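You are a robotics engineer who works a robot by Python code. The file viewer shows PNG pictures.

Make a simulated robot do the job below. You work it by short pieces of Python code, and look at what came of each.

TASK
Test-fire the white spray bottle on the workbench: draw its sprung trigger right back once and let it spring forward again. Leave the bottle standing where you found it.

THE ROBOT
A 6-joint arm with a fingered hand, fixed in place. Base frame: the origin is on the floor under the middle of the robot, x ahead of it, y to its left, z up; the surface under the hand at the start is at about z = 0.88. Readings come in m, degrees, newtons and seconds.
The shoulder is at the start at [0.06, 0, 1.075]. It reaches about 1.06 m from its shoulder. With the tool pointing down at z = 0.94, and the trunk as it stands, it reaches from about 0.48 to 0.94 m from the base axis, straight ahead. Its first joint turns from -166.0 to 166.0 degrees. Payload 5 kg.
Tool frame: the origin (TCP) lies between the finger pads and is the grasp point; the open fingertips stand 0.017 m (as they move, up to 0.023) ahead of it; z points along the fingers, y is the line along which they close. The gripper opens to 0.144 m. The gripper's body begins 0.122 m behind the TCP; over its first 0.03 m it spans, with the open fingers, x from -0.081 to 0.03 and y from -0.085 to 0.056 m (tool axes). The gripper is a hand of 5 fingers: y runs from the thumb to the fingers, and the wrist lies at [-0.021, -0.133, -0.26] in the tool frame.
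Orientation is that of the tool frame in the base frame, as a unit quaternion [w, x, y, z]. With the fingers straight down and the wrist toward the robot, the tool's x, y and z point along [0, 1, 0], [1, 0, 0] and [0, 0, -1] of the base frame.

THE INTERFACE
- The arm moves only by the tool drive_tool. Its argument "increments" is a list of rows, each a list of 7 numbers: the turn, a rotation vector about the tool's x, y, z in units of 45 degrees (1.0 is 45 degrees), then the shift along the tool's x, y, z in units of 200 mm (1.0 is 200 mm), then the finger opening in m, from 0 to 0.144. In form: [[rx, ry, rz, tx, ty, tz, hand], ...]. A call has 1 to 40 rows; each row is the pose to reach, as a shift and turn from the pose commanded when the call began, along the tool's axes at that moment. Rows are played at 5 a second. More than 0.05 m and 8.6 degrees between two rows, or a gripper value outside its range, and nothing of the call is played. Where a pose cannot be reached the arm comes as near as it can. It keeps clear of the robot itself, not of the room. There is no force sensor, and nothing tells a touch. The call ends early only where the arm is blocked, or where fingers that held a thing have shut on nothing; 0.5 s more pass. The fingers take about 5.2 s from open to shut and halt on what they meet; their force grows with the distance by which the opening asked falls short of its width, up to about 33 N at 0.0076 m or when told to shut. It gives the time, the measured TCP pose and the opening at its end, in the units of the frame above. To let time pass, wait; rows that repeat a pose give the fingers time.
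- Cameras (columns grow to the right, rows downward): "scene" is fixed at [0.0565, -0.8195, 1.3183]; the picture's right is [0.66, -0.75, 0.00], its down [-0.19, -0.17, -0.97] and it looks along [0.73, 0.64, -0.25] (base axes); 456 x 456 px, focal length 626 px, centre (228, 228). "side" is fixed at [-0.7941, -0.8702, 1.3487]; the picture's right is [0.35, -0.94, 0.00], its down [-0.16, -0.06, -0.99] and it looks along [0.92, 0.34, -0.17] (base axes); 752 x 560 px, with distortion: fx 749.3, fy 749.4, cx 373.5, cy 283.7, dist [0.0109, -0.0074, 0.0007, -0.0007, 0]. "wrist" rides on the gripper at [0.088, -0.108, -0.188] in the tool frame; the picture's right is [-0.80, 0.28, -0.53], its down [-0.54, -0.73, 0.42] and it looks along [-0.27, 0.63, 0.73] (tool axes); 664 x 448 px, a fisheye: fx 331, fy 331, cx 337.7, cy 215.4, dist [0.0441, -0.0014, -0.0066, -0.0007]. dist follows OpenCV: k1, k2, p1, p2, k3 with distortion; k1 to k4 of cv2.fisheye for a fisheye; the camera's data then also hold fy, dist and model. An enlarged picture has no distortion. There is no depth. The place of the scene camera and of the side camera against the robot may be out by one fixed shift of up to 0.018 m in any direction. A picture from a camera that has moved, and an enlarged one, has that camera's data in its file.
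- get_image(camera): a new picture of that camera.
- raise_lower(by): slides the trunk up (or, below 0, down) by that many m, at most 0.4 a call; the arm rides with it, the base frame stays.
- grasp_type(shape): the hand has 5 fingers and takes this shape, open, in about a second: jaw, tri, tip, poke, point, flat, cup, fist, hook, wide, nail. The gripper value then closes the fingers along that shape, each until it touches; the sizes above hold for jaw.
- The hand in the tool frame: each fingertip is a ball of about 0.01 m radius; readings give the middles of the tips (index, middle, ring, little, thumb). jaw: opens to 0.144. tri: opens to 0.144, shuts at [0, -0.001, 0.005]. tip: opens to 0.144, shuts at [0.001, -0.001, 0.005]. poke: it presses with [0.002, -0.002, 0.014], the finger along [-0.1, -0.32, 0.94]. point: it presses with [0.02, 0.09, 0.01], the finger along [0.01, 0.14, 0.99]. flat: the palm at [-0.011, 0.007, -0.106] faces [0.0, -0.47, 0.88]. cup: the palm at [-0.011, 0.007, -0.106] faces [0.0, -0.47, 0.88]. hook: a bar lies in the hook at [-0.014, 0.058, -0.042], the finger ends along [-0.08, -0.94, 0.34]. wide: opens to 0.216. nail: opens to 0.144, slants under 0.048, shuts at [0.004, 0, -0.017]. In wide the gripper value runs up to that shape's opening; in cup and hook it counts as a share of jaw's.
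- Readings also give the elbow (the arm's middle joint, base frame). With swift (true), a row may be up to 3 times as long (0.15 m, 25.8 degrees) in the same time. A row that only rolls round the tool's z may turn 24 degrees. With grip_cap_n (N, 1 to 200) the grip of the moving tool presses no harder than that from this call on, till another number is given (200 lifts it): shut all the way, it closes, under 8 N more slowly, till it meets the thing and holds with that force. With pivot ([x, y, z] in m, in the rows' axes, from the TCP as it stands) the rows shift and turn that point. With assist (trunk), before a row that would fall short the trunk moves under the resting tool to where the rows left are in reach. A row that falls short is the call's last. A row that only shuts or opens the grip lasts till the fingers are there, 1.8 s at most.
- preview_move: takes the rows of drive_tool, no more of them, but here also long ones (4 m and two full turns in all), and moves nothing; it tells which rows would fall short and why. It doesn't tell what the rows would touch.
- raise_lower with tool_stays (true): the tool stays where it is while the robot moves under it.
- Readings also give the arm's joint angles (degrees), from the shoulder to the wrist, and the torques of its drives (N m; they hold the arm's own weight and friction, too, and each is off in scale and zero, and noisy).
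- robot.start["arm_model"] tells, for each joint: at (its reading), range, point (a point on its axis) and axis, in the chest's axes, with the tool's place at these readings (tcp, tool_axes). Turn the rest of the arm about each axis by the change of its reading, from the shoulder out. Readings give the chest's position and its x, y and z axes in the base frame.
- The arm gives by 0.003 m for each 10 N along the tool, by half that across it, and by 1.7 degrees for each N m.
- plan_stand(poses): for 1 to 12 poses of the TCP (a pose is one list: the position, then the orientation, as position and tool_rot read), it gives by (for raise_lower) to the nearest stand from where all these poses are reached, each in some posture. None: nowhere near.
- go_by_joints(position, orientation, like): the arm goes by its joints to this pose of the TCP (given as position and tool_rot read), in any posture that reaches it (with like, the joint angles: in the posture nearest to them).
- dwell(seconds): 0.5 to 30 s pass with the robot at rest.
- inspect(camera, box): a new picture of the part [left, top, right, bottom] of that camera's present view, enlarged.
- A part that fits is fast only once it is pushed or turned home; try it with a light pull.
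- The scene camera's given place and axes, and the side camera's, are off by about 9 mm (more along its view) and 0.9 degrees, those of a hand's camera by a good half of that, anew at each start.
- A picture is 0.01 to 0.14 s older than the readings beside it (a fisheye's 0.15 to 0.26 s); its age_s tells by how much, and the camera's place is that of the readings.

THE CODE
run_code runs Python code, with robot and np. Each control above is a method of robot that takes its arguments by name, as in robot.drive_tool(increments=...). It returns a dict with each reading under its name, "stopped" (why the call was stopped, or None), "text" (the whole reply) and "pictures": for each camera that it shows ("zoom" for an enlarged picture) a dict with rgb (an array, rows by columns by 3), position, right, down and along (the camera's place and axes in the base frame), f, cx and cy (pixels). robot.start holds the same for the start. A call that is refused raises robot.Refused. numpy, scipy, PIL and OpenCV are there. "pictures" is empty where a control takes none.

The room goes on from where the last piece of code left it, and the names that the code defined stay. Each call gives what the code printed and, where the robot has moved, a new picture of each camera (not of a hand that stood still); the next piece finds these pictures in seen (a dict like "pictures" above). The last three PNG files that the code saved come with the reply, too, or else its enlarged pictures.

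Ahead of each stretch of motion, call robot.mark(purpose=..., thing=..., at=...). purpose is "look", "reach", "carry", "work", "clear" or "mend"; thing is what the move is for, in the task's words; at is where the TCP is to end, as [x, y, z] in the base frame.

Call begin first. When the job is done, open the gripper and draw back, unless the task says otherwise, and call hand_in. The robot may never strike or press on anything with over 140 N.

Request:
begin()

```text
The code runs in /workdir/runs/start0.
clock: 0.0
position: [0.3022, -0.4724, 1.1719]
tool_rot: [0.0, 0.707, 0.707, 0.001]
opening: 0.1438
shape: jaw
fingertips: [[0.0088, 0.0816, 0.0053], [-0.0166, 0.0821, 0.0052], [-0.0398, 0.0827, 0.0001], [-0.0614, 0.0792, -0.0262], [-0.0002, -0.0834, 0.0027]]
joint angles: [77.6, 8.8, 0.0, 84.7, 7.8, 95.5, -111.0]
joint torques: [1.09, -29.88, -0.75, -12.08, 1.77, 1.03, 0.05]
elbow: [0.081, -0.0908, 1.4194]
trunk travel left (down, up): [-0.484, 0.106]
chest position: [0.0007, -0.0017, 1.0746]
chest axes: [[1.0, -0.0002, 0.0], [0.0002, 1.0, 0.0009], [0.0, -0.0009, 1.0]]
at 0 s; pictures: scene, wrist, side
```

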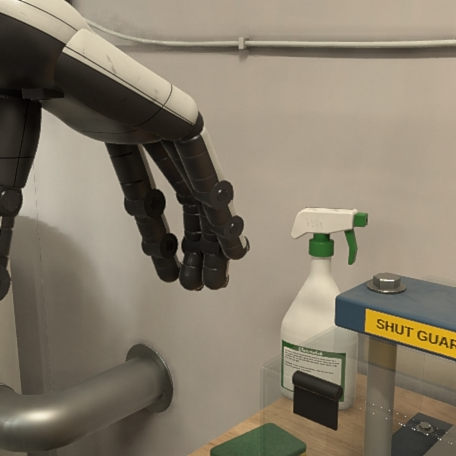

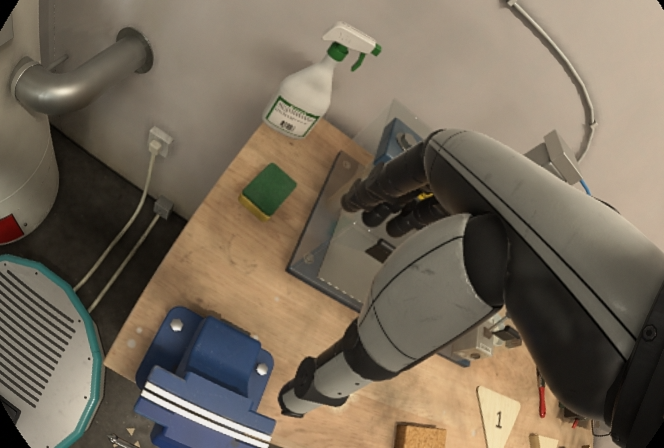

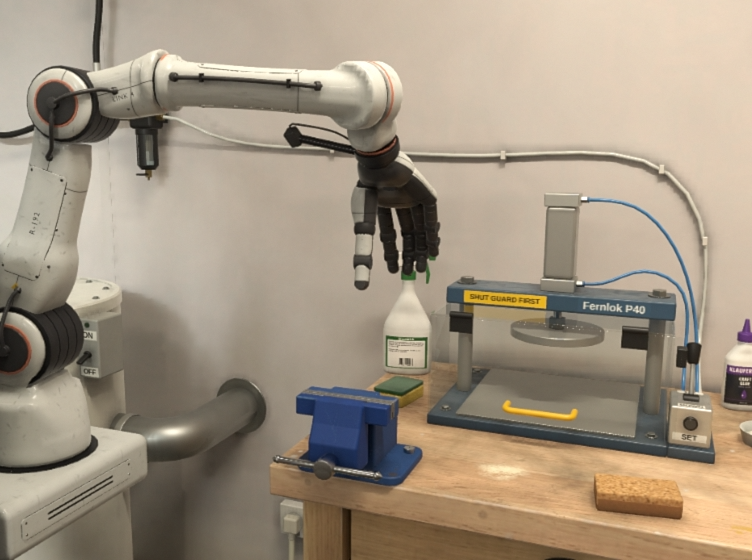

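```python
import json
s=robot.start
for k,v in s.items():
    if k not in('pictures','text'): print(k, v)
for k,p in s['pictures'].items():
    print(k,{a:b for a,b in p.items() if a!='rgb'})
z1=robot.inspect(camera='scene',box=[270,190,390,310])
z2=robot.inspect(camera='wrist',box=[250,5,400,155])
z3=robot.inspect(camera='side',box=[340,240,480,380])
for z in (z1,z2,z3):
    print({a:b for a,b in z['pictures']['zoom'].items() if a!='rgb'}, z['pictures']['zoom']['rgb'].shape)
```

```text
stopped None
clock 0.0
position [0.3022, -0.4724, 1.1719]
tool_rot [0.0, 0.707, 0.707, 0.001]
opening 0.1438
shape jaw
fingertips [[0.0088, 0.0816, 0.0053], [-0.0166, 0.0821, 0.0052], [-0.0398, 0.0827, 0.0001], [-0.0614, 0.0792, -0.0262], [-0.0002, -0.0834, 0.0027]]
joint angles [77.6, 8.8, 0.0, 84.7, 7.8, 95.5, -111.0]
joint torques [1.09, -29.88, -0.75, -12.08, 1.77, 1.03, 0.05]
elbow [0.081, -0.0908, 1.4194]
trunk travel left (down, up) [-0.484, 0.106]
chest position [0.0007, -0.0017, 1.0746]
chest axes [[1.0, -0.0002, 0.0], [0.0002, 1.0, 0.0009], [0.0, -0.0009, 1.0]]
arm_model {'at': [77.62, 8.78, 0.0, 84.73, 7.82, 95.54, -111.01], 'range': [[-164.0, 164.0], [-84.0, 118.0], [0.0, 0.0], [2.0, 147.0], [-164.0, 164.0], [-164.0, 164.0], [-172.0, 172.0]], 'point': [[0.06, 0.0008, -0.1714], [0.06, 0.0009, 0.0002], [0.0634, -0.0148, 0.1051], [0.0798, -0.0893, 0.3439], [0.1085, -0.2196, 0.3751], [0.1682, -0.4916, 0.3583], [0.2103, -0.4916, 0.3024]], 'axis': [[0.0, -0.0009, -1.0], [0.9767, 0.2145, -0.0002], [0.0, 0.0, 0.0], [0.9767, 0.2145, -0.0002], [0.2141, -0.975, -0.0603], [0.9465, -0.3106, 0.0874], [0.6019, -0.0009, -0.7986]], 'slides': [False, False, False, False, False, False, False], 'tcp': [0.3015, -0.4705, 0.0981], 'tool_axes': [[0.0003, 1.0, -0.0009], [1.0, -0.0003, 0.0001], [0.0001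, -0.0009, -1.0]]}
scene {'position': array([ 0.0565, -0.8195,  1.3183]), 'right': array([ 0.6566, -0.7542,  0.    ]), 'down': array([-0.1905, -0.1658, -0.9676]), 'along': array([ 0.7298,  0.6353, -0.2526]), 'f': 626.4, 'cx': 228.0, 'cy': 228.0, 'age_s': 0.07}
wrist {'position': array([ 0.1931, -0.3845,  1.3613]), 'right': array([ 0.2822, -0.7967,  0.5345]), 'down': array([-0.7261, -0.5414, -0.4238]), 'along': array([ 0.627 , -0.2686, -0.7313]), 'f': 331.0, 'cx': 337.7, 'cy': 215.4, 'fy': 331.0, 'dist': array([ 0.0441, -0.0014, -0.0066, -0.0007]), 'model': 'fisheye', 'age_s': 0.236}
side {'position': array([-0.7941, -0.8702,  1.3487]), 'right': array([ 0.3458, -0.9383,  0.    ]), 'down': array([-0.1603, -0.0591, -0.9853]), 'along': array([ 0.9245,  0.3407, -0.1709]), 'f': 749.3, 'cx': 373.5, 'cy': 283.7, 'fy': 749.4, 'dist': array([ 0.0109, -0.0074,  0.0007, -0.0007,  0.    ]), 'model': 'radial', 'age_s': 0.086}
{'position': array([ 0.0565, -0.8195,  1.3183]), 'right': array([ 0.6566, -0.7542,  0.    ]), 'down': array([-0.1905, -0.1658, -0.9676]), 'along': array([ 0.7298,  0.6353, -0.2526]), 'f': 2380.4, 'cx': -159.6, 'cy': 144.4, 'age_s': 0.07} (456, 456, 3)
{'position': array([ 0.1931, -0.3845,  1.3613]), 'right': array([ 0.2822, -0.7967,  0.5345]), 'down': array([-0.7261, -0.5414, -0.4238]), 'along': array([ 0.627 , -0.2686, -0.7313]), 'f': 1195.7, 'cx': 386.8, 'cy': 884.5, 'age_s': 0.236} (664, 664, 3)
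{'position': array([-0.7941, -0.8702,  1.3487]), 'right': array([ 0.3458, -0.9383,  0.    ]), 'down': array([-0.1603, -0.0591, -0.9853]), 'along': array([ 0.9245,  0.3407, -0.1709]), 'f': 3004.1, 'cx': 229.6, 'cy': 175.0, 'age_s': 0.086} (561, 752, 3)
at 0 s; pictures: 002_zoom.png, 003_zoom.png, 004_zoom.png
```

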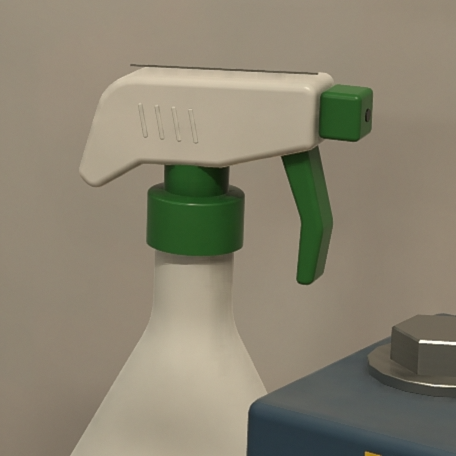

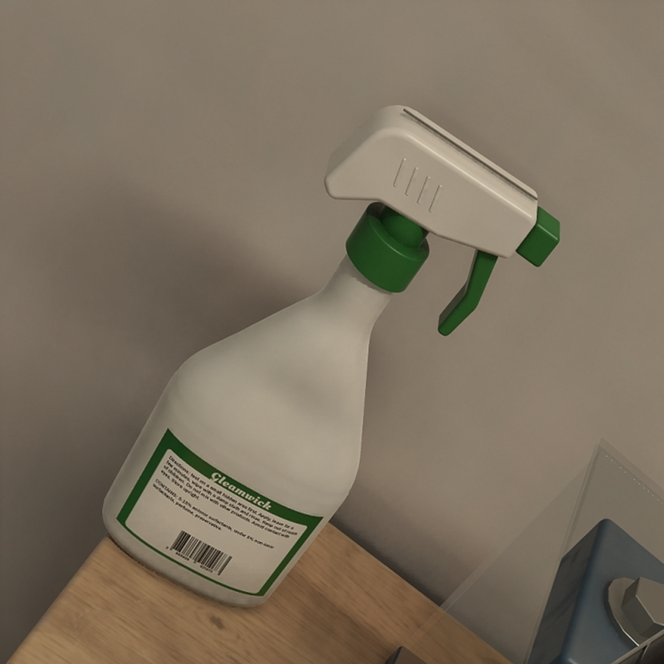

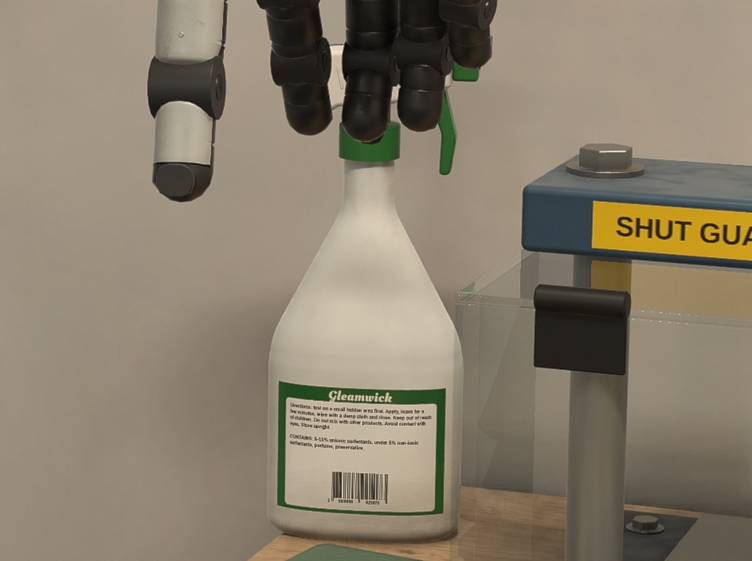

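```python
from scipy.spatial.transform import Rotation as Rot
import cv2
from PIL import Image, ImageDraw
Z1,Z2,Z3=[z['pictures']['zoom'] for z in (z1,z2,z3)]
S0=robot.start['pictures']
def ray(c,uv):
    u,v=uv
    fx=c['f'];fy=c.get('fy',fx)
    K=np.array([[fx,0,c['cx']],[0,fy,c['cy']],[0,0,1.]])
    m=c.get('model')
    p=np.array([[[u,v]]],float)
    if m=='fisheye': x,y=cv2.fisheye.undistortPoints(p,K,np.array(c['dist'],float))[0,0]
    elif m=='radial': x,y=cv2.undistortPoints(p,K,np.array(c['dist'],float))[0,0]
    else: x,y=(u-c['cx'])/fx,(v-c['cy'])/fy
    d=x*np.array(c['right'])+y*np.array(c['down'])+np.array(c['along'])
    return np.array(c['position']),d/np.linalg.norm(d)
def proj(c,P):
    P=np.atleast_2d(P).astype(float)
    R=np.array([c['right'],c['down'],c['along']])
    q=(P-np.array(c['position']))@R.T
    fx=c['f'];fy=c.get('fy',fx)
    K=np.array([[fx,0,c['cx']],[0,fy,c['cy']],[0,0,1.]])
    m=c.get('model')
    if m=='fisheye': uv=cv2.fisheye.projectPoints(q[None],np.zeros(3),np.zeros(3),K,np.array(c['dist'],float))[0].reshape(-1,2)
    elif m=='radial': uv=cv2.projectPoints(q,np.zeros(3),np.zeros(3),K,np.array(c['dist'],float))[0].reshape(-1,2)
    else: uv=np.c_[fx*q[:,0]/q[:,2]+c['cx'],fy*q[:,1]/q[:,2]+c['cy']]
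    return uv
def tri(*obs):
    A=np.zeros((3,3));b=np.zeros(3)
    rs=[ray(c,uv) for c,uv in obs]
    for o,d in rs:
        M=np.eye(3)-np.outer(d,d);A+=M;b+=M@o
    P=np.linalg.solve(A,b)
    e=[np.linalg.norm(np.cross(P-o,d)) for o,d in rs]
    return P.round(4),np.round(e,4)
def onz(c,uv,z):
    o,d=ray(c,uv);return o+d*(z-o[2])/d[2]
print('trig tip',tri((Z1,(305,283)),(Z2,(444,334)),(Z3,(445,173))))
print('trig tip',tri((Z1,(305,283)),(Z2,(444,334))))
print('trig tip',tri((Z2,(444,334)),(Z3,(445,173))))
print('trig tip',tri((Z1,(305,283)),(Z3,(445,173))))
print('collar',tri((Z1,(195,220)),(Z2,(387,250)),(Z3,(369,141))))
print('tail',tri((Z1,(92,183)),(Z2,(330,193))))
print('nozzle',tri((Z1,(347,112)),(Z2,(538,237))))
print('ridge rear',tri((Z1,(131,65)),(Z2,(404,111))))
print('ridge front',tri((Z1,(317,73)),(Z2,(536,198))))
print('label',tri((Z2,(240,488)),(Z3,(360,396))))
print('barcode',tri((Z2,(200,555)),(Z3,(359,489))))
print('bolt',tri((Z1,(430,325)),(Z2,(652,600)),(Z3,(605,147))))
```

```text
trig tip (array([ 0.7621, -0.4203,  1.0647]), array([0.0037, 0.0026, 0.0051]))
trig tip (array([ 0.7674, -0.4182,  1.0597]), array([0.0007, 0.0007]))
trig tip (array([ 0.7593, -0.4201,  1.0676]), array([0.0035, 0.0035]))
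trig tip (array([ 0.7446, -0.4289,  1.07  ]), array([0.0033, 0.0033]))
collar (array([ 0.7584, -0.377 ,  1.0802]), array([0.0039, 0.0032, 0.0056]))
tail (array([ 0.7472, -0.3402,  1.0862]), array([0.0007, 0.0007]))
nozzle (array([ 0.7754, -0.4264,  1.1214]), array([0.0004, 0.0004]))
ridge rear (array([ 0.758 , -0.3483,  1.1298]), array([0.0008, 0.0008]))
ridge front (array([ 0.7735, -0.4151,  1.134 ]), array([0.0006, 0.0006]))
label (array([ 0.7219, -0.3828,  0.9483]), array([0.0047, 0.0047]))
barcode (array([ 0.7166, -0.3846,  0.8979]), array([0.0043, 0.0043]))
bolt (array([ 0.6176, -0.5417,  1.1109]), array([0.0011, 0.0021, 0.0031]))
at 0 s; pictures: none, as the robot has not moved
```

```python
Z4=robot.inspect(camera='scene',box=[236,236,456,456])['pictures']['zoom']
Z5=robot.inspect(camera='wrist',box=[230,70,470,310])['pictures']['zoom']
Z6=robot.inspect(camera='side',box=[270,260,560,500])['pictures']['zoom']
```

```text
at 0 s; pictures: 005_zoom.png, 006_zoom.png, 007_zoom.png
```

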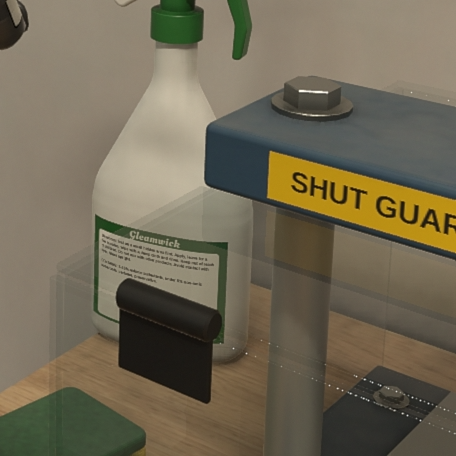

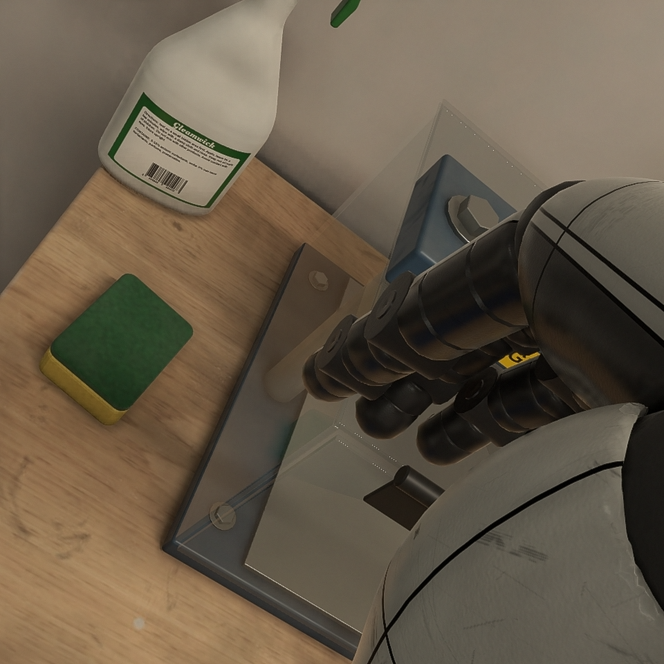

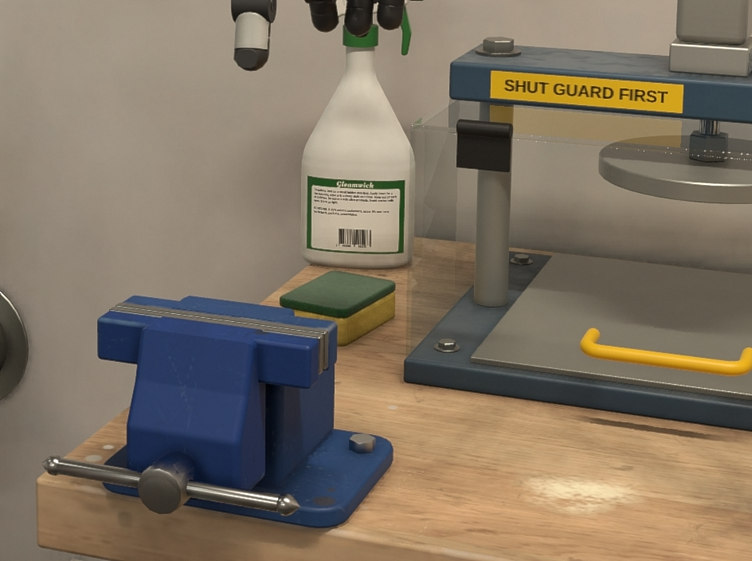

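```python
W0=S0['wrist'];SC0=S0['scene'];SD0=S0['side']
print('base front-left corner',tri((Z5,(165,546)),(Z6,(404,361))))
print('base bolt front',tri((Z5,(223,513)),(Z6,(446,342))))
print('base bolt rear',tri((Z5,(320,278)),(Z6,(521,256)),(Z4,(391,392))))
print('guard front top',tri((Z5,(335,424)),(Z6,(412,126)),(Z4,(55,270))))
print('beam rear-left top',tri((Z5,(445,155)),(Z4,(296,85))))
print('beam front-left top',tri((Z5,(394,268)),(Z4,(208,125)),(Z6,(451,62))))
print('rear guard top',tri((Z5,(444,100)),(Z4,(395,82))))
print('base rear-left',onz(Z5,(303,243),0.895))
print('sponge',tri((Z5,(128,275)),(Z4,(68,388)),(Z6,(335,271))))
print('vise jaw left',tri((W0,(144,390)),(Z6,(118,305))))
print('bench edge',onz(Z5,(0,290),0.875),onz(Z5,(100,168),0.875),onz(Z5,(258,157),0.875),onz(Z5,(385,255),0.875), onz(W0,(105,365),0.875))
print('wall: pipe',tri((W0,(134,51)),(SC0,(150,378)),(SD0,(242,404))))
print('wall: clip',tri((SC0,(242,44)),(SD0,(335,146))))
```

```text
base front-left corner (array([ 0.4422, -0.5133,  0.8868]), array([0.0036, 0.0036]))
base bolt front (array([ 0.4816, -0.5376,  0.8927]), array([0.0019, 0.0019]))
base bolt rear (array([ 0.7473, -0.5416,  0.8837]), array([0.0038, 0.0066, 0.0067]))
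guard front top (array([ 0.4504, -0.5169,  1.068 ]), array([0.0016, 0.0032, 0.0029]))
beam rear-left top (array([ 0.6642, -0.5141,  1.0932]), array([0.0033, 0.0033]))
beam front-left top (array([ 0.56  , -0.5163,  1.095 ]), array([0.0118, 0.0053, 0.0071]))
rear guard top (array([ 0.7864, -0.5166,  1.0614]), array([0.0008, 0.0008]))
base rear-left [ 0.7554812 -0.5072381  0.895    ]
sponge (array([ 0.6107, -0.4023,  0.894 ]), array([0.005 , 0.0061, 0.0067]))
vise jaw left (array([ 0.1819, -0.3985,  0.9992]), array([0.0021, 0.0021]))
bench edge [ 0.54839093 -0.33255216  0.875     ] [ 0.70331013 -0.33446149  0.875     ] [ 0.84025484 -0.43829703  0.875     ] [ 0.84000422 -0.59351836  0.875     ] [ 0.17957268 -0.34053078  0.875     ]
wall: pipe (array([0.8569, 0.1113, 0.6873]), array([0.0162, 0.0189, 0.0129]))
wall: clip (array([ 0.8288, -0.1766,  1.3575]), array([0.0088, 0.0088]))
at 0 s; pictures: none, as the robot has not moved
```

```python
Z7=robot.inspect(camera='scene',box=[288,197,372,281])['pictures']['zoom']
Z8=robot.inspect(camera='wrist',box=[310,10,390,90])['pictures']['zoom']
def show(c,name,scale=2,pts=None,crop=None,grid=None):
    im=Image.fromarray(c['rgb'])
    ox=oy=0
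    if crop: im=im.crop(crop);ox,oy=crop[:2]
    im=im.resize((int(im.width*scale),int(im.height*scale)),Image.BICUBIC)
    d=ImageDraw.Draw(im)
    if grid:
        for g in range(0,2000,grid):
            x=(g-ox+.5)*scale;y=(g-oy+.5)*scale
            d.line([(x,0),(x,8)],fill='yellow');d.text((x+2,8),str(g),fill='yellow')
            d.line([(0,y),(8,y)],fill='yellow');d.text((10,y-5),str(g),fill='yellow')
    if pts is not None:
        for u,v in proj(c,pts):
            x=(u-ox)*scale;y=(v-oy)*scale
            d.ellipse([x-1.5,y-1.5,x+1.5,y+1.5],fill='red')
    im.save(name)
show(Z7,'a.png',2,grid=50);show(Z8,'b.png',1.5,grid=50)
```

```text
at 0 s; pictures: a.png, b.png
```

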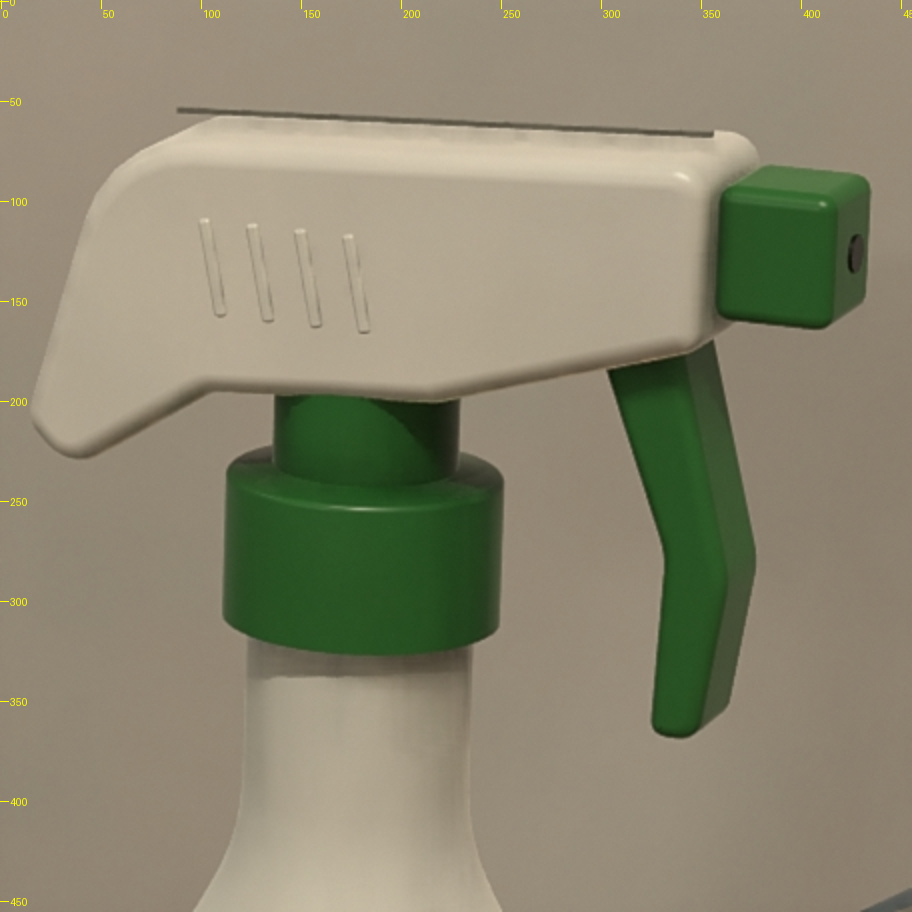

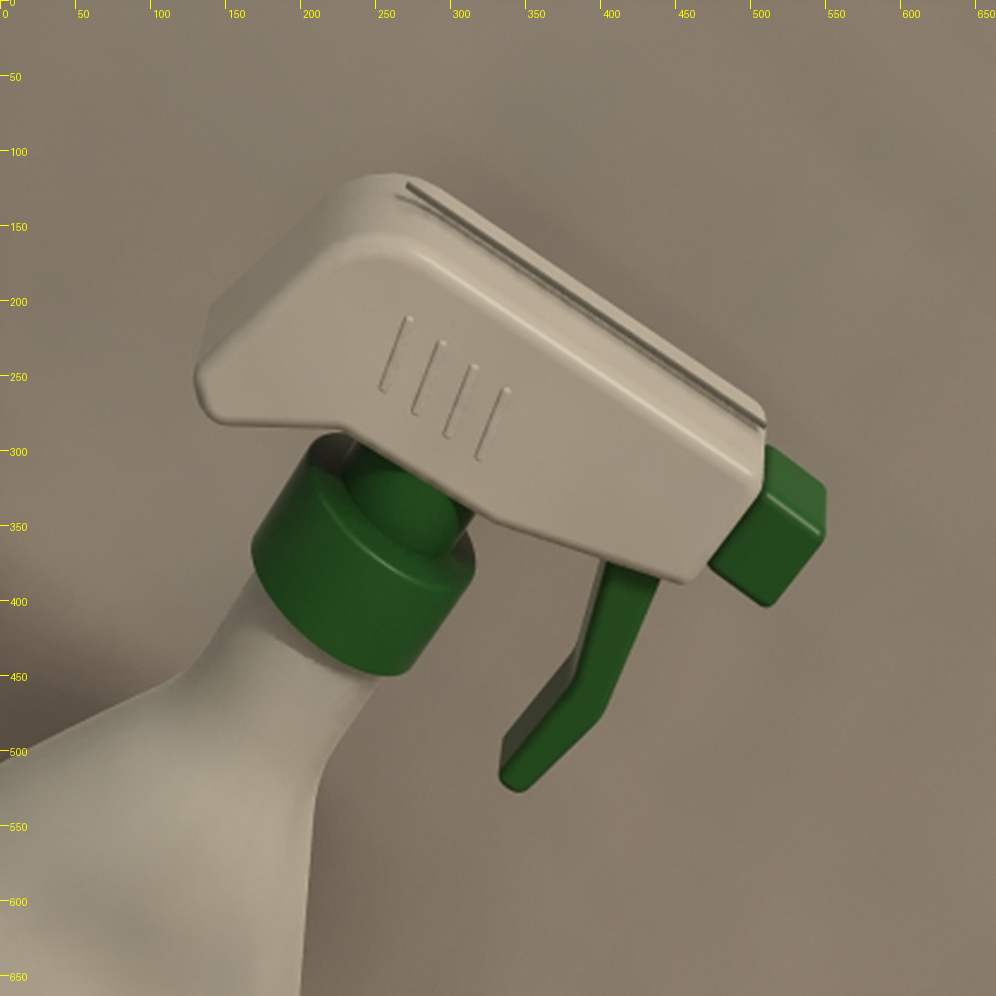

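```python
a=lambda x,y:(x/2,y/2); b=lambda x,y:(x/1.5,y/1.5)
F={'ridge_r':(a(178,110),b(407,185)),'ridge_f':(a(714,134),b(766,426)),
'rib1t':(a(205,220),b(409,318)),'rib4t':(a(349,236),b(507,390)),'rib1b':(a(221,316),b(384,391)),'rib4b':(a(364,331),b(479,460)),
'noz_top_near_front':(a(832,200),b(822,535)),'noz_bot_near_front':(a(828,328),b(768,606)),
'knee_near_front':(a(726,575),b(604,714)),'knee_near_back':(a(664,562),b(571,686)),'tip_near':(a(677,738),b(511,790)),'tail_near':(a(78,459),b(220,424))}
P={}
for k,(u,v) in F.items():
    P[k],e=tri((Z7,u),(Z8,v));print(k,P[k],e)
# heading from level ridge, per camera
for c,i in((Z7,0),(Z8,1)):
    r=onz(c,F['ridge_r'][i],1.132);f=onz(c,F['ridge_f'][i],1.132);d=f-r
    print(d,np.degrees(np.arctan2(d[0],-d[1])))
```

```text
ridge_r [ 0.7586 -0.3478  1.1297] [0.001 0.001]
ridge_f [ 0.7729 -0.416   1.1342] [0.0007 0.0007]
rib1t [ 0.748  -0.3594  1.119 ] [0.0008 0.0008]
rib4t [ 0.7516 -0.3783  1.1193] [0.0008 0.0008]
rib1b [ 0.7483 -0.3622  1.1072] [0.0009 0.0009]
rib4b [ 0.7519 -0.3807  1.1076] [0.0007 0.0007]
noz_top_near_front [ 0.7695 -0.4341  1.129 ] [0.0003 0.0003]
noz_bot_near_front [ 0.7703 -0.4343  1.1134] [0.0007 0.0007]
knee_near_front [ 0.7688 -0.4231  1.0805] [0.0006 0.0006]
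knee_near_back [ 0.7672 -0.4154  1.0812] [0.0007 0.0007]
tip_near [ 0.7679 -0.418   1.0587] [0.0005 0.0005]
tail_near [ 0.746  -0.3429  1.0857] [0.001 0.001]
[ 0.03199158 -0.05705113  0.        ] 29.28165031032396
[ 0.02486832 -0.06829679  0.        ] 20.00764333843637
at 0 s; pictures: none, as the robot has not moved
```

```python
C,e=tri((Z7,a(361,615)),(Z8,b(333,610)));print('collar bottom centre',C,e)
C2,e=tri((Z7,a(365,476)),(Z8,b(391,508)));print('collar top centre',C2,e)
hd=np.radians(12)
U=np.array([np.sin(hd),-np.cos(hd),0]);N=np.array([np.cos(hd),np.sin(hd),0]);UP=np.array([0,0,1.])
def prof(c,uv,off=0,C=C):
    o,d=ray(c,uv);t=((C+off*N-o)@N)/(d@N);p=o+t*d
    return np.round([(p-C)@U,p[2]],4)
for k in P: print(k,np.round([(P[k]-C)@U,(P[k]-C)@N,P[k][2]],4))
for k,uv,off in [('tail tip',(32,410),-.010),('tail bottom',(78,459),-.011),('tail root',(205,390),-.012),('head bottom mid',(440,402),-.012),('head front bottom',(700,350),-.012),
 ('trig top front',(688,355),-.005),('trig top back',(608,370),-.005),('knee f',(726,575),-.005),('knee b',(664,562),-.005),('tip f',(700,730),-.005),('tip b',(652,728),-.005),('knee far',(756,555),.005),('tip far',(729,706),.005)]:
    print(k,prof(Z7,a(*uv),off))
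dist=(C-Z7['position'])@Z7['along']
print('collar r',(500-223)/4/Z7['f']*dist,'neck r',(471-246)/4/Z7['f']*dist)
def toolR(yaw,pitch,roll=0):
    # z forward (yaw about up), pitched down, y toward nozzle
    y=np.radians(yaw);n=np.array([np.cos(y),np.sin(y),0]);u=np.array([np.sin(y),-np.cos(y),0])
    p=np.radians(pitch)
    z=n*np.cos(p)-UP*np.sin(p);x=np.cross(u,z)
    R=np.c_[x,u,z]
    return Rot.from_rotvec(n*np.radians(roll)).as_matrix()@R
def quat(R):
    q=Rot.from_matrix(R).as_quat();return [q[3],q[0],q[1],q[2]]
def q2R(q): return Rot.from_quat([q[1],q[2],q[3],q[0]]).as_matrix()
def row(p0,R0,p,R,op):
    return list(Rot.from_matrix(R0.T@R).as_rotvec()/np.radians(45))+list(R0.T@(np.array(p)-p0)/0.2)+[op]
p0=np.array(s['position']);R0=q2R(s['tool_rot'])
G=C+U*0.015
for pitch in(0,10,20,30):
    R=toolR(12,pitch)
    print(pitch,np.degrees(Rot.from_matrix(R0.T@R).magnitude()))
    r=robot.preview_move(increments=[row(p0,R0,G-R[:,2]*0.12,R,0.1),row(p0,R0,G,R,0.1)])
    print(r['text'])
```

```text
collar bottom centre [ 0.763  -0.3745  1.0662] [0.0002 0.0002]
collar top centre [ 0.766  -0.3729  1.0846] [0.0009 0.0009]
ridge_r [-0.027   0.0012  1.1297]
ridge_f [4.2700e-02 1.1000e-03 1.1342e+00]
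rib1t [-0.0179 -0.0115  1.119 ]
rib4t [ 0.0013 -0.0119  1.1193]
rib1b [-0.0151 -0.0118  1.1072]
rib4b [ 0.0038 -0.0121  1.1076]
noz_top_near_front [ 0.0596 -0.006   1.129 ]
noz_bot_near_front [ 0.06   -0.0053  1.1134]
knee_near_front [ 0.0487 -0.0044  1.0805]
knee_near_back [ 0.0409 -0.0044  1.0812]
tip_near [ 0.0436 -0.0043  1.0587]
tail_near [-0.0344 -0.0101  1.0857]
tail tip [-0.0415  1.0903]
tail bottom [-0.0346  1.085 ]
tail root [-0.0173  1.0965]
head bottom mid [0.0136 1.0991]
head front bottom [0.0461 1.1098]
trig top front [0.0425 1.1071]
trig top back [0.0325 1.1039]
knee f [0.0487 1.0801]
knee b [0.0408 1.0806]
tip f [0.0464 1.0599]
tip b [0.0403 1.0592]
knee far [0.0493 1.0801]
tip far [0.0469 1.0602]
collar r 0.017553664560665767 neck r 0.014258391791154502
0 113.2346543285827
every row is in reach
fingertips at the last pose, as now bent (base frame): [[0.787, -0.467, 1.075], [0.788, -0.468, 1.05], [0.783, -0.47, 1.027], [0.756, -0.472, 1.005], [0.751, -0.307, 1.066]]
10 106.83674532458322
every row is in reach
fingertips at the last pose, as now bent (base frame): [[0.789, -0.466, 1.074], [0.785, -0.468, 1.049], [0.776, -0.471, 1.027], [0.747, -0.474, 1.01], [0.751, -0.307, 1.065]]
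20 100.83763394889017
every row is in reach
fingertips at the last pose, as now bent (base frame): [[0.79, -0.466, 1.072], [0.783, -0.469, 1.049], [0.77, -0.473, 1.029], [0.738, -0.476, 1.017], [0.751, -0.307, 1.065]]
30 95.32055269591392
every row is in reach
fingertips at the last pose, as now bent (base frame): [[0.791, -0.466, 1.071], [0.78, -0.469, 1.049], [0.763, -0.474, 1.032], [0.73, -0.478, 1.026], [0.751, -0.307, 1.064]]
at 0 s; pictures: scene, wrist, side
```

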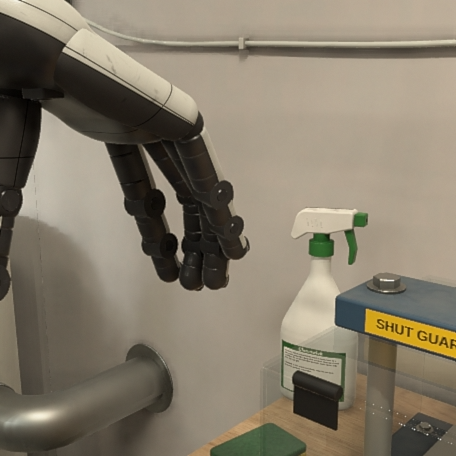

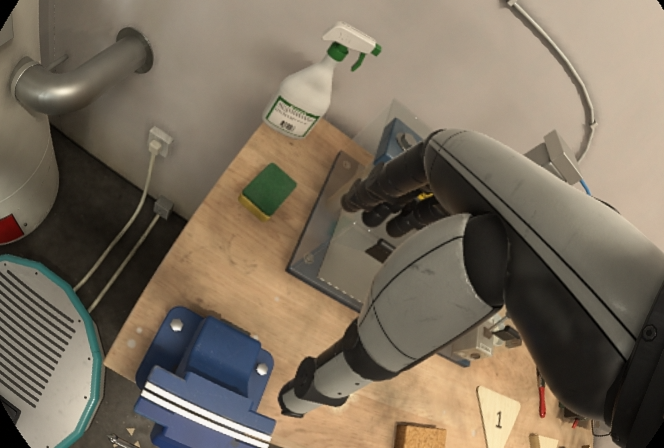

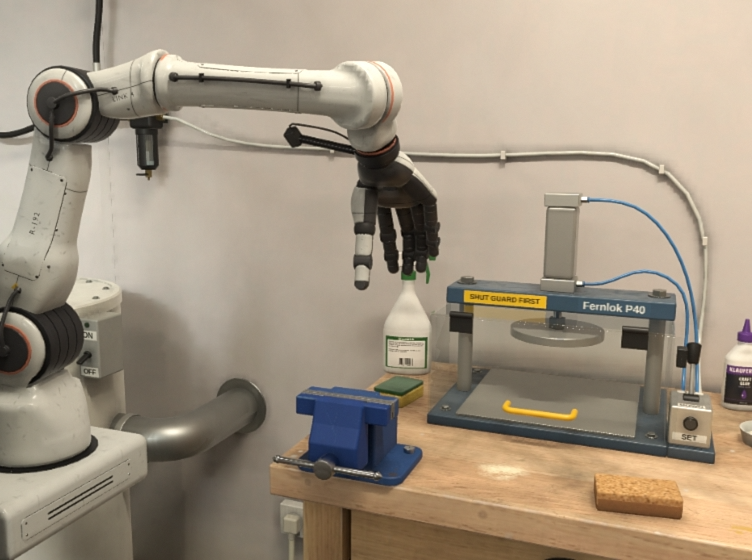

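```python
G=C+U*0.015;G[2]=1.072
robot.mark(purpose='reach',thing='white spray bottle',at=[float(v) for v in G])
r=robot.grasp_type(shape='tip')
print(r['text'])
Zh=robot.inspect(camera='side',box=[320,150,470,300])['pictures']['zoom']
```

```text
clock: 0.9
position: [0.3012, -0.4708, 1.1732]
tool_rot: [0.0, 0.708, 0.707, 0.001]
opening: 0.1399
shape: tip
fingertips: [[-0.0002, 0.0762, 0.0064], [-0.0132, -0.0047, -0.0613], [-0.0355, -0.0096, -0.0748], [-0.0518, -0.0129, -0.0803], [-0.0002, -0.0834, 0.0027]]
joint angles: [77.6, 8.7, 0.0, 84.7, 7.8, 95.5, -110.9]
joint torques: [0.98, -29.57, -0.59, -11.7, 1.75, 0.9, 0.0]
elbow: [0.0819, -0.09, 1.4174]
trunk travel left (down, up): [-0.484, 0.106]
chest position: [0.0007, -0.0017, 1.0746]
chest axes: [[1.0, 0.0, 0.0], [0.0, 1.0, 0.0009], [0.0, -0.0009, 1.0]]
at 1 s; pictures: scene, wrist, side, 016_zoom.png
```

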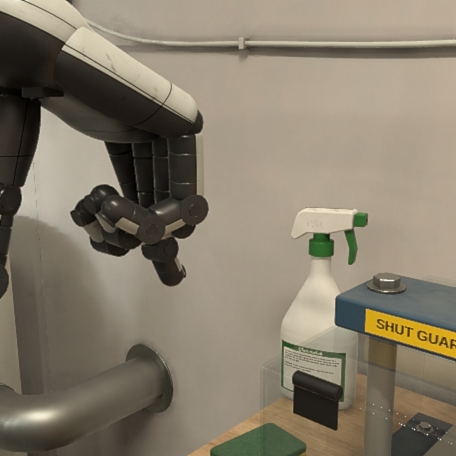

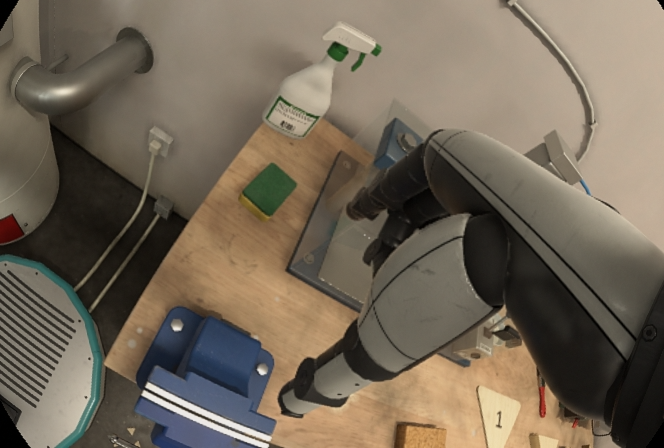

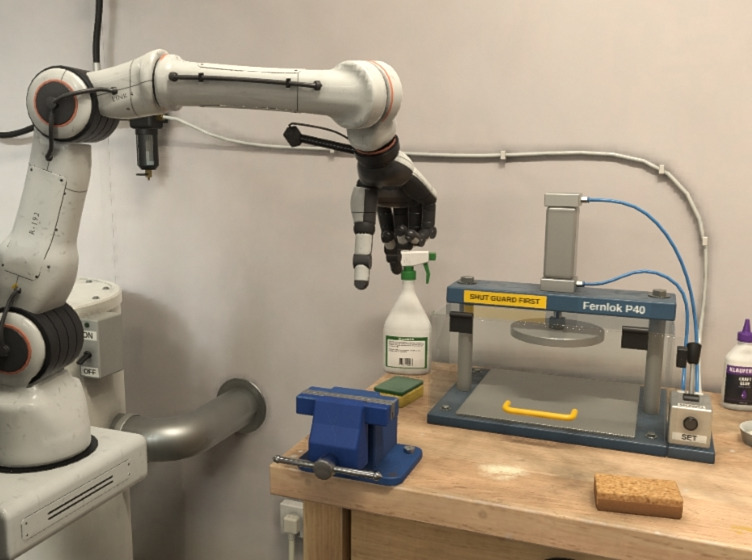

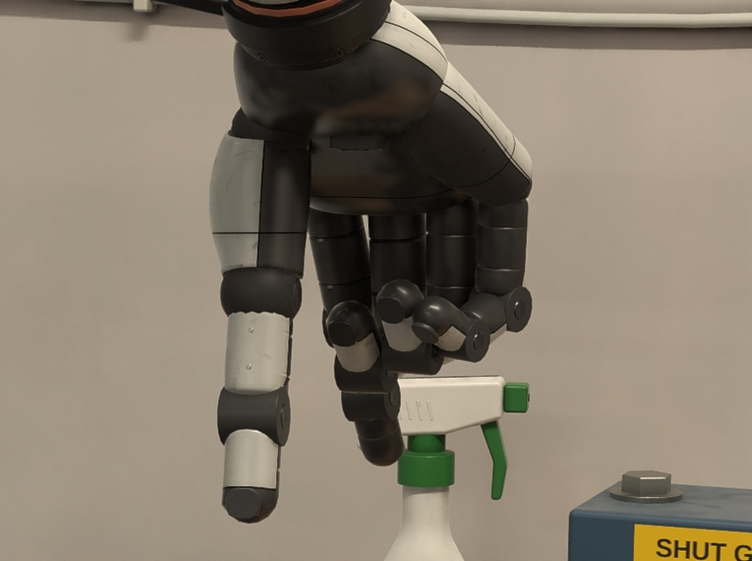

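```python
from scipy.optimize import least_squares
AM=s['arm_model'];last=r
CH=np.array(r['chest position']);CA=np.array(r['chest axes']).T
def fk(q,allp=False):
    R=np.eye(3);t=np.zeros(3);pts=[]
    for i in range(7):
        ax=np.array(AM['axis'][i]);pt=np.array(AM['point'][i])
        pts.append(CH+CA@(R@pt+t))
        if np.linalg.norm(ax)<.5: continue
        Ri=Rot.from_rotvec(ax/np.linalg.norm(ax)*np.radians(q[i]-AM['at'][i])).as_matrix()
        t=t+R@(pt-Ri@pt);R=R@Ri
    p=CH+CA@(R@np.array(AM['tcp'])+t);Rt=CA@R@np.array(AM['tool_axes']).T
    return (p,Rt,pts) if allp else (p,Rt)
idx=[0,1,3,4,5,6]
def ik(p,R,q0):
    def f(x):
        q=np.zeros(7);q[idx]=x;pp,RR=fk(q)
        return np.r_[(pp-p)*5,Rot.from_matrix(RR.T@R).as_rotvec()]
    o=least_squares(f,np.array(q0,float)[idx]);q=np.zeros(7);q[idx]=o.x
    return q,o.cost
q0=np.array(r['joint angles']);print(fk(q0))
RG=toolR(12,5)
PRE=G-RG[:,2]*0.085
for seed in ([35,10,0,80,0,-40,-30],[35,10,0,80,180,40,-200],[35,10,0,80,-170,40,120]):
    for p in (PRE,G):
        q,c=ik(p,RG,seed);print(q.round(1),c)
q1,_=ik(PRE,RG,[35,10,0,80,0,-40,-30])
for t in np.linspace(0,1,11):
    p,R,pts=fk(q0+(q1-q0)*t,True);print(round(t,1),p.round(3),R[:,2].round(2),R[:,1].round(2),pts[5].round(3))
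```

```text
(array([ 0.30225156, -0.47229666,  1.17314663]), array([[ 1.52410408e-03,  9.99998887e-01, -4.35982409e-05],
       [ 9.99998634e-01, -1.52425632e-03, -1.45533237e-03],
       [-1.45542719e-03, -4.16499386e-05, -9.99999755e-01]]))
[ 44.2  25.4   0.  116.1  -9.5 -58.5 118. ] 1.6910279092962064e-18
[ 36.5  32.3   0.  105.8  -2.2 -52.7 111.6] 2.7942267364783396e-20
[ 44.2  25.4   0.  116.  139.2  58.5 -93.3] 1.1870620629623237e-19
[ 36.5  32.3   0.  105.8 150.   52.7 -96.2] 1.7497981740979348e-18
[  44.2   25.4    0.   116.  -220.8   58.5  266.7] 2.33546780385427e-26
[  36.5   32.3    0.   105.8 -210.    52.7  263.8] 4.334114402835613e-21
0.0 [ 0.302 -0.472  1.173] [-0. -0. -1.] [ 1. -0. -0.] [ 0.169 -0.493  1.433]
0.1 [ 0.309 -0.499  1.124] [-0.09  0.05 -0.99] [ 0.95 -0.28 -0.1 ] [ 0.2   -0.495  1.396]
0.2 [ 0.325 -0.527  1.083] [-0.11  0.07 -0.99] [ 0.84 -0.53 -0.13] [ 0.231 -0.493  1.358]
0.3 [ 0.351 -0.555  1.051] [-0.06  0.05 -1.  ] [ 0.68 -0.73 -0.08] [ 0.261 -0.486  1.321]
0.4 [ 0.387 -0.579  1.029] [ 0.05 -0.01 -1.  ] [ 0.51 -0.86  0.03] [ 0.289 -0.474  1.284]
0.5 [ 0.434 -0.596  1.017] [ 0.21 -0.08 -0.97] [ 0.34 -0.93  0.15] [ 0.315 -0.458  1.247]
0.6 [ 0.489 -0.599  1.017] [ 0.4  -0.15 -0.9 ] [ 0.2  -0.95  0.25] [ 0.339 -0.438  1.211]
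0.7 [ 0.548 -0.582  1.026] [ 0.61 -0.17 -0.77] [ 0.09 -0.96  0.28] [ 0.36  -0.415  1.177]
0.8 [ 0.604 -0.544  1.042] [ 0.81 -0.11 -0.58] [ 0.04 -0.97  0.24] [ 0.377 -0.389  1.143]
0.9 [ 0.652 -0.484  1.061] [ 0.94  0.02 -0.34] [ 0.07 -0.99  0.14] [ 0.391 -0.361  1.111]
1.0 [ 0.683 -0.407  1.079] [ 0.97  0.21 -0.09] [ 0.21 -0.98 -0.  ] [ 0.4   -0.331  1.081]
at 1 s; pictures: none, as the robot has not moved
```

```python
p0=np.array(last['position']);R0=q2R(last['tool_rot'])
def bez(Ps,t):
    Ps=[np.array(p,float) for p in Ps]
    while len(Ps)>1: Ps=[(1-t)*a_+t*b_ for a_,b_ in zip(Ps[:-1],Ps[1:])]
    return Ps[0]
PRE=G-RG[:,2]*0.075
n=24
def ease(t): return 0.35*t+0.65*(3*t*t-2*t**3)
rv=Rot.from_matrix(R0.T@RG).as_rotvec()
path=[];q=q0.copy()
box=np.array([[x,y,z] for x in(-.082,.034) for y in(-.094,.091) for z in(-.184,.014)])
for i in range(1,n+1):
    t=ease(i/n)
    p=bez([p0,[0.42,-0.43,1.17],PRE-RG[:,2]*0.10+[0,0.02,0.012],PRE],t)
    R=R0@Rot.from_rotvec(rv*t).as_matrix()
    op=0.14+(0.092-0.14)*t
    path.append((p,R,op))
    q,c=ik(p,R,q);B=p+box@R.T
    print(i,p.round(3),q.round(0),'miny',B[:,1].min().round(3),'minz',B[:,2].min().round(3))
rows=[row(p0,R0,*w) for w in path]
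print(robot.preview_move(increments=rows)['text'])
```

```text
1 [ 0.308 -0.469  1.173] [  78.    9.    0.   85.    9.   95. -110.] miny -0.557 minz 1.155
2 [ 0.316 -0.466  1.172] [  77.    9.    0.   86.   11.   95. -108.] miny -0.561 minz 1.15
3 [ 0.328 -0.462  1.172] [  77.    9.    0.   86.   13.   94. -105.] miny -0.567 minz 1.144
4 [ 0.341 -0.458  1.17 ] [  77.    9.    0.   87.   16.   93. -102.] miny -0.573 minz 1.136
5 [ 0.356 -0.454  1.168] [ 76.  10.   0.  88.  19.  91. -99.] miny -0.58 minz 1.126
6 [ 0.374 -0.449  1.165] [ 76.  10.   0.  90.  23.  89. -96.] miny -0.586 minz 1.116
7 [ 0.393 -0.445  1.161] [ 75.  10.   0.  92.  27.  86. -93.] miny -0.593 minz 1.105
8 [ 0.414 -0.44   1.157] [ 74.  10.   0.  94.  32.  83. -90.] miny -0.598 minz 1.093
9 [ 0.435 -0.435  1.151] [ 73.  10.   0.  96.  38.  80. -87.] miny -0.603 minz 1.08
10 [ 0.458 -0.431  1.146] [ 71.  11.   0.  99.  44.  76. -84.] miny -0.606 minz 1.068
11 [ 0.482 -0.427  1.139] [ 70.  11.   0. 102.  51.  72. -82.] miny -0.608 minz 1.055
12 [ 0.505 -0.423  1.132] [ 68.  12.   0. 104.  58.  69. -81.] miny -0.608 minz 1.044
13 [ 0.528 -0.419  1.126] [ 66.  13.   0. 107.  66.  65. -80.] miny -0.606 minz 1.033
14 [ 0.551 -0.416  1.119] [ 64.  14.   0. 109.  74.  62. -80.] miny -0.603 minz 1.023
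15 [ 0.573 -0.413  1.112] [ 61.  15.   0. 111.  83.  59. -81.] miny -0.598 minz 1.015
16 [ 0.594 -0.411  1.106] [ 59.  16.   0. 113.  92.  58. -83.] miny -0.592 minz 1.008
17 [ 0.613 -0.409  1.1  ] [ 56.  18.   0. 114. 101.  57. -85.] miny -0.584 minz 1.003
18 [ 0.63  -0.408  1.095] [ 54.  19.   0. 115. 109.  56. -87.] miny -0.576 minz 0.999
19 [ 0.646 -0.407  1.09 ] [ 52.  21.   0. 115. 117.  56. -89.] miny -0.568 minz 0.996
20 [ 0.659 -0.406  1.087] [ 49.  22.   0. 115. 123.  56. -90.] miny -0.559 minz 0.995
21 [ 0.671 -0.405  1.084] [ 47.  24.   0. 115. 129.  57. -92.] miny -0.551 minz 0.994
22 [ 0.68  -0.405  1.081] [ 46.  25.   0. 115. 134.  57. -93.] miny -0.544 minz 0.995
23 [ 0.688 -0.405  1.08 ] [ 44.  26.   0. 115. 138.  58. -93.] miny -0.538 minz 0.995
24 [ 0.693 -0.405  1.079] [ 43.  26.   0. 115. 141.  58. -94.] miny -0.533 minz 0.996
every row is in reach
fingertips at the last pose, as now bent (base frame): [[0.715, -0.478, 1.076], [0.632, -0.413, 1.069], [0.615, -0.412, 1.048], [0.608, -0.41, 1.032], [0.679, -0.323, 1.076]]
at 1 s; pictures: scene, wrist, side
```

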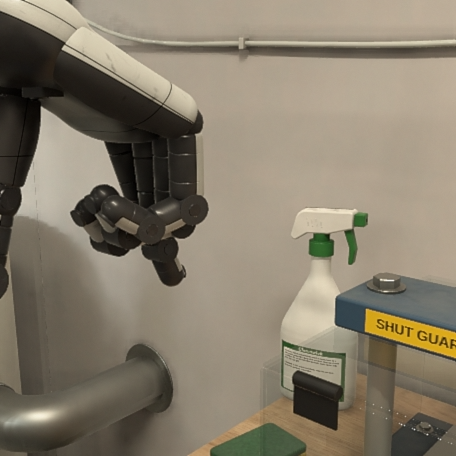

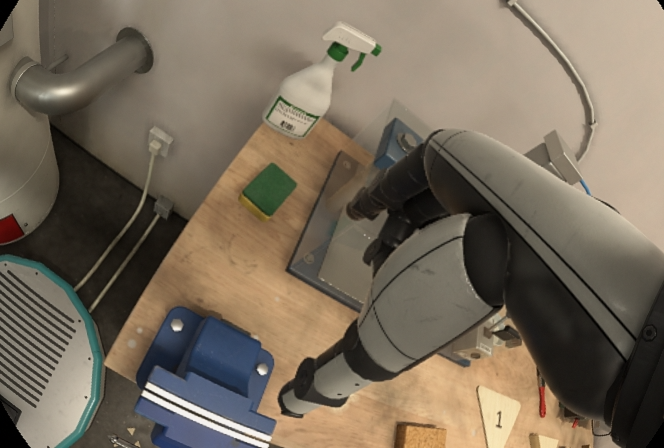

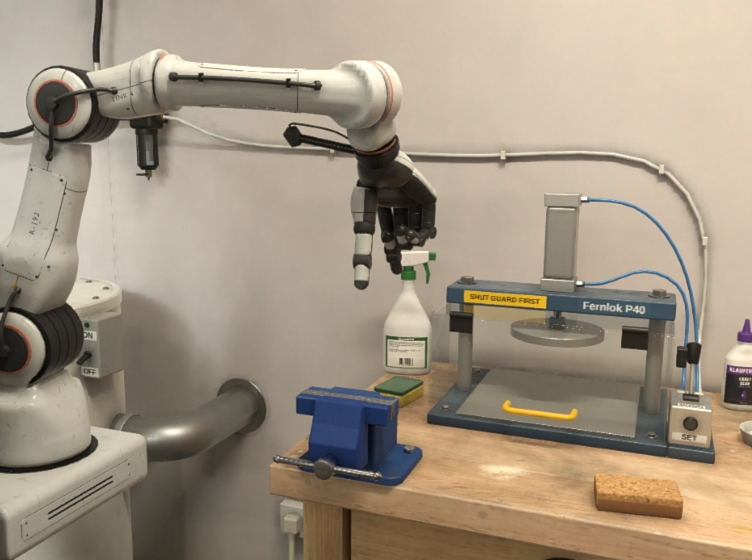

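```python
def handpts(op):
    pts=[[x,y,z] for x in(-.082,-.02,.034) for y in(-.085,0,.058) for z in(-.152,-.12,-.07,-.017)]
    pts+=[[x,op/2+0.022,z] for x in(-.012,.02) for z in(-.05,0,.016)]+[[x,-op/2-0.022,z] for x in(-.012,.012) for z in(-.05,.016)]
    pts+=[[-.021+dx,-.133+dy,-.26+dz] for dx in(-.05,.05) for dy in(-.05,.05) for dz in(-.05,.05)]
    return np.array(pts)
OB={'guard':([.44,-.95,.88],[.79,-.510,1.072]),'beam':([.56,-.95,1.06],[.67,-.510,1.115]),'vise':([.10,-.58,.88],[.34,-.37,1.005]),'cyl':([.58,-.78,1.1],[.66,-.68,1.29]),'bottle':([.72,-.44,.88],[.80,-.32,1.0]),'head':([.745,-.44,1.0],[.79,-.33,1.136])}
def clear(p,R,op):
    B=p+handpts(op)@R.T
    return {k:round(float(np.linalg.norm(np.maximum(0,np.maximum(np.array(lo)-B,B-np.array(hi))),axis=1).min()),3) for k,(lo,hi) in OB.items()}
PRE=G-RG[:,2]*0.065
path=[];q=q0.copy();n=22
for i in range(1,n+1):
    t=ease(i/n)
    p=bez([p0,[0.40,-0.37,1.18],[0.57,-0.375,1.10],PRE],t)
    R=R0@Rot.from_rotvec(rv*t).as_matrix()
    op=0.14+(0.088-0.14)*t
    path.append((p,R,op))
    q,c=ik(p,R,q)
    print(i,p.round(3),q.round(0),clear(p,R,op))
rows=[row(p0,R0,*w) for w in path]
```

```text
1 [ 0.307 -0.465  1.174] [  78.    8.    0.   86.    9.   95. -110.] {'guard': 0.101, 'beam': 0.17, 'vise': 0.15, 'cyl': 0.254, 'bottle': 0.358, 'head': 0.346}
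2 [ 0.316 -0.457  1.174] [  77.    8.    0.   87.   11.   95. -107.] {'guard': 0.102, 'beam': 0.165, 'vise': 0.148, 'cyl': 0.252, 'bottle': 0.352, 'head': 0.338}
3 [ 0.326 -0.448  1.173] [  77.    7.    0.   89.   14.   94. -105.] {'guard': 0.103, 'beam': 0.158, 'vise': 0.144, 'cyl': 0.25, 'bottle': 0.344, 'head': 0.328}
4 [ 0.34  -0.439  1.172] [  77.    6.    0.   91.   17.   92. -102.] {'guard': 0.105, 'beam': 0.149, 'vise': 0.14, 'cyl': 0.246, 'bottle': 0.334, 'head': 0.315}
5 [ 0.355 -0.429  1.17 ] [ 76.   6.   0.  93.  21.  90. -98.] {'guard': 0.108, 'beam': 0.14, 'vise': 0.134, 'cyl': 0.243, 'bottle': 0.323, 'head': 0.3}
6 [ 0.373 -0.42   1.167] [ 76.   5.   0.  96.  25.  88. -95.] {'guard': 0.103, 'beam': 0.129, 'vise': 0.128, 'cyl': 0.238, 'bottle': 0.31, 'head': 0.284}
7 [ 0.393 -0.411  1.163] [ 75.   5.   0.  99.  31.  84. -91.] {'guard': 0.091, 'beam': 0.118, 'vise': 0.121, 'cyl': 0.233, 'bottle': 0.294, 'head': 0.266}
8 [ 0.415 -0.403  1.158] [ 73.   5.   0. 102.  37.  81. -88.] {'guard': 0.079, 'beam': 0.105, 'vise': 0.112, 'cyl': 0.227, 'bottle': 0.277, 'head': 0.247}
9 [ 0.439 -0.397  1.151] [ 72.   5.   0. 105.  43.  77. -85.] {'guard': 0.068, 'beam': 0.093, 'vise': 0.097, 'cyl': 0.221, 'bottle': 0.258, 'head': 0.226}
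10 [ 0.464 -0.392  1.144] [ 70.   5.   0. 108.  50.  73. -83.] {'guard': 0.056, 'beam': 0.083, 'vise': 0.085, 'cyl': 0.213, 'bottle': 0.238, 'head': 0.204}
11 [ 0.489 -0.389  1.136] [ 68.   6.   0. 111.  59.  69. -82.] {'guard': 0.045, 'beam': 0.068, 'vise': 0.083, 'cyl': 0.207, 'bottle': 0.216, 'head': 0.182}
12 [ 0.515 -0.386  1.128] [ 66.   7.   0. 114.  67.  65. -81.] {'guard': 0.036, 'beam': 0.05, 'vise': 0.095, 'cyl': 0.2, 'bottle': 0.195, 'head': 0.16}
13 [ 0.541 -0.386  1.12 ] [ 63.   9.   0. 116.  77.  61. -82.] {'guard': 0.032, 'beam': 0.037, 'vise': 0.1, 'cyl': 0.195, 'bottle': 0.173, 'head': 0.139}
14 [ 0.566 -0.386  1.112] [ 60.  11.   0. 117.  87.  59. -83.] {'guard': 0.024, 'beam': 0.034, 'vise': 0.1, 'cyl': 0.189, 'bottle': 0.152, 'head': 0.118}
15 [ 0.591 -0.387  1.105] [ 57.  13.   0. 118.  97.  57. -85.] {'guard': 0.016, 'beam': 0.026, 'vise': 0.094, 'cyl': 0.185, 'bottle': 0.132, 'head': 0.099}
16 [ 0.613 -0.389  1.099] [ 55.  16.   0. 118. 106.  56. -87.] {'guard': 0.005, 'beam': 0.019, 'vise': 0.084, 'cyl': 0.184, 'bottle': 0.114, 'head': 0.081}
17 [ 0.634 -0.391  1.093] [ 52.  18.   0. 118. 115.  56. -89.] {'guard': 0.0, 'beam': 0.026, 'vise': 0.083, 'cyl': 0.185, 'bottle': 0.099, 'head': 0.065}
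18 [ 0.653 -0.394  1.088] [ 49.  20.   0. 117. 122.  56. -91.] {'guard': 0.0, 'beam': 0.022, 'vise': 0.079, 'cyl': 0.188, 'bottle': 0.085, 'head': 0.05}
19 [ 0.67  -0.396  1.084] [ 47.  23.   0. 116. 129.  57. -92.] {'guard': 0.006, 'beam': 0.022, 'vise': 0.062, 'cyl': 0.188, 'bottle': 0.068, 'head': 0.039}
20 [ 0.684 -0.399  1.081] [ 45.  24.   0. 116. 134.  57. -93.] {'guard': 0.011, 'beam': 0.018, 'vise': 0.05, 'cyl': 0.188, 'bottle': 0.055, 'head': 0.032}
21 [ 0.695 -0.401  1.079] [ 43.  26.   0. 115. 139.  57. -94.] {'guard': 0.015, 'beam': 0.017, 'vise': 0.046, 'cyl': 0.19, 'bottle': 0.045, 'head': 0.027}
22 [ 0.703 -0.403  1.078] [ 42.  27.   0. 114. 142.  57. -94.] {'guard': 0.018, 'beam': 0.019, 'vise': 0.047, 'cyl': 0.19, 'bottle': 0.038, 'head': 0.026}
at 1 s; pictures: none, as the robot has not moved
```

```python
path=[];n=24;mn={}
for i in range(1,n+1):
    t=ease(i/n);tr=ease(min(1,i/(n-3)))
    p=bez([p0,[0.42,-0.37,1.19],[0.59,-0.355,1.11],PRE],t)
    R=R0@Rot.from_rotvec(rv*tr).as_matrix()
    op=0.14+(0.088-0.14)*tr
    path.append((p,R,op))
    for k,v in clear(p,R,op).items(): mn[k]=min(mn.get(k,9),v)
print(mn)
rows=[row(p0,R0,*w) for w in path]
pv=robot.preview_move(increments=rows)['text'];print(pv)
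if min(mn.values())>=0.015 and 'every row is in reach' in pv:
    robot.mark(purpose='reach',thing='white spray bottle',at=[float(v) for v in G])
    last=robot.drive_tool(increments=[[float(v) for v in w] for w in rows]);print(last['text'])
    pc,Rc=PRE.copy(),RG.copy()
```

```text
{'guard': 0.013, 'beam': 0.019, 'vise': 0.039, 'cyl': 0.19, 'bottle': 0.038, 'head': 0.026}
every row is in reach
fingertips at the last pose, as now bent (base frame): [[0.725, -0.476, 1.075], [0.641, -0.411, 1.068], [0.625, -0.41, 1.047], [0.618, -0.408, 1.031], [0.688, -0.321, 1.076]]
at 1 s; pictures: scene, wrist, side
```

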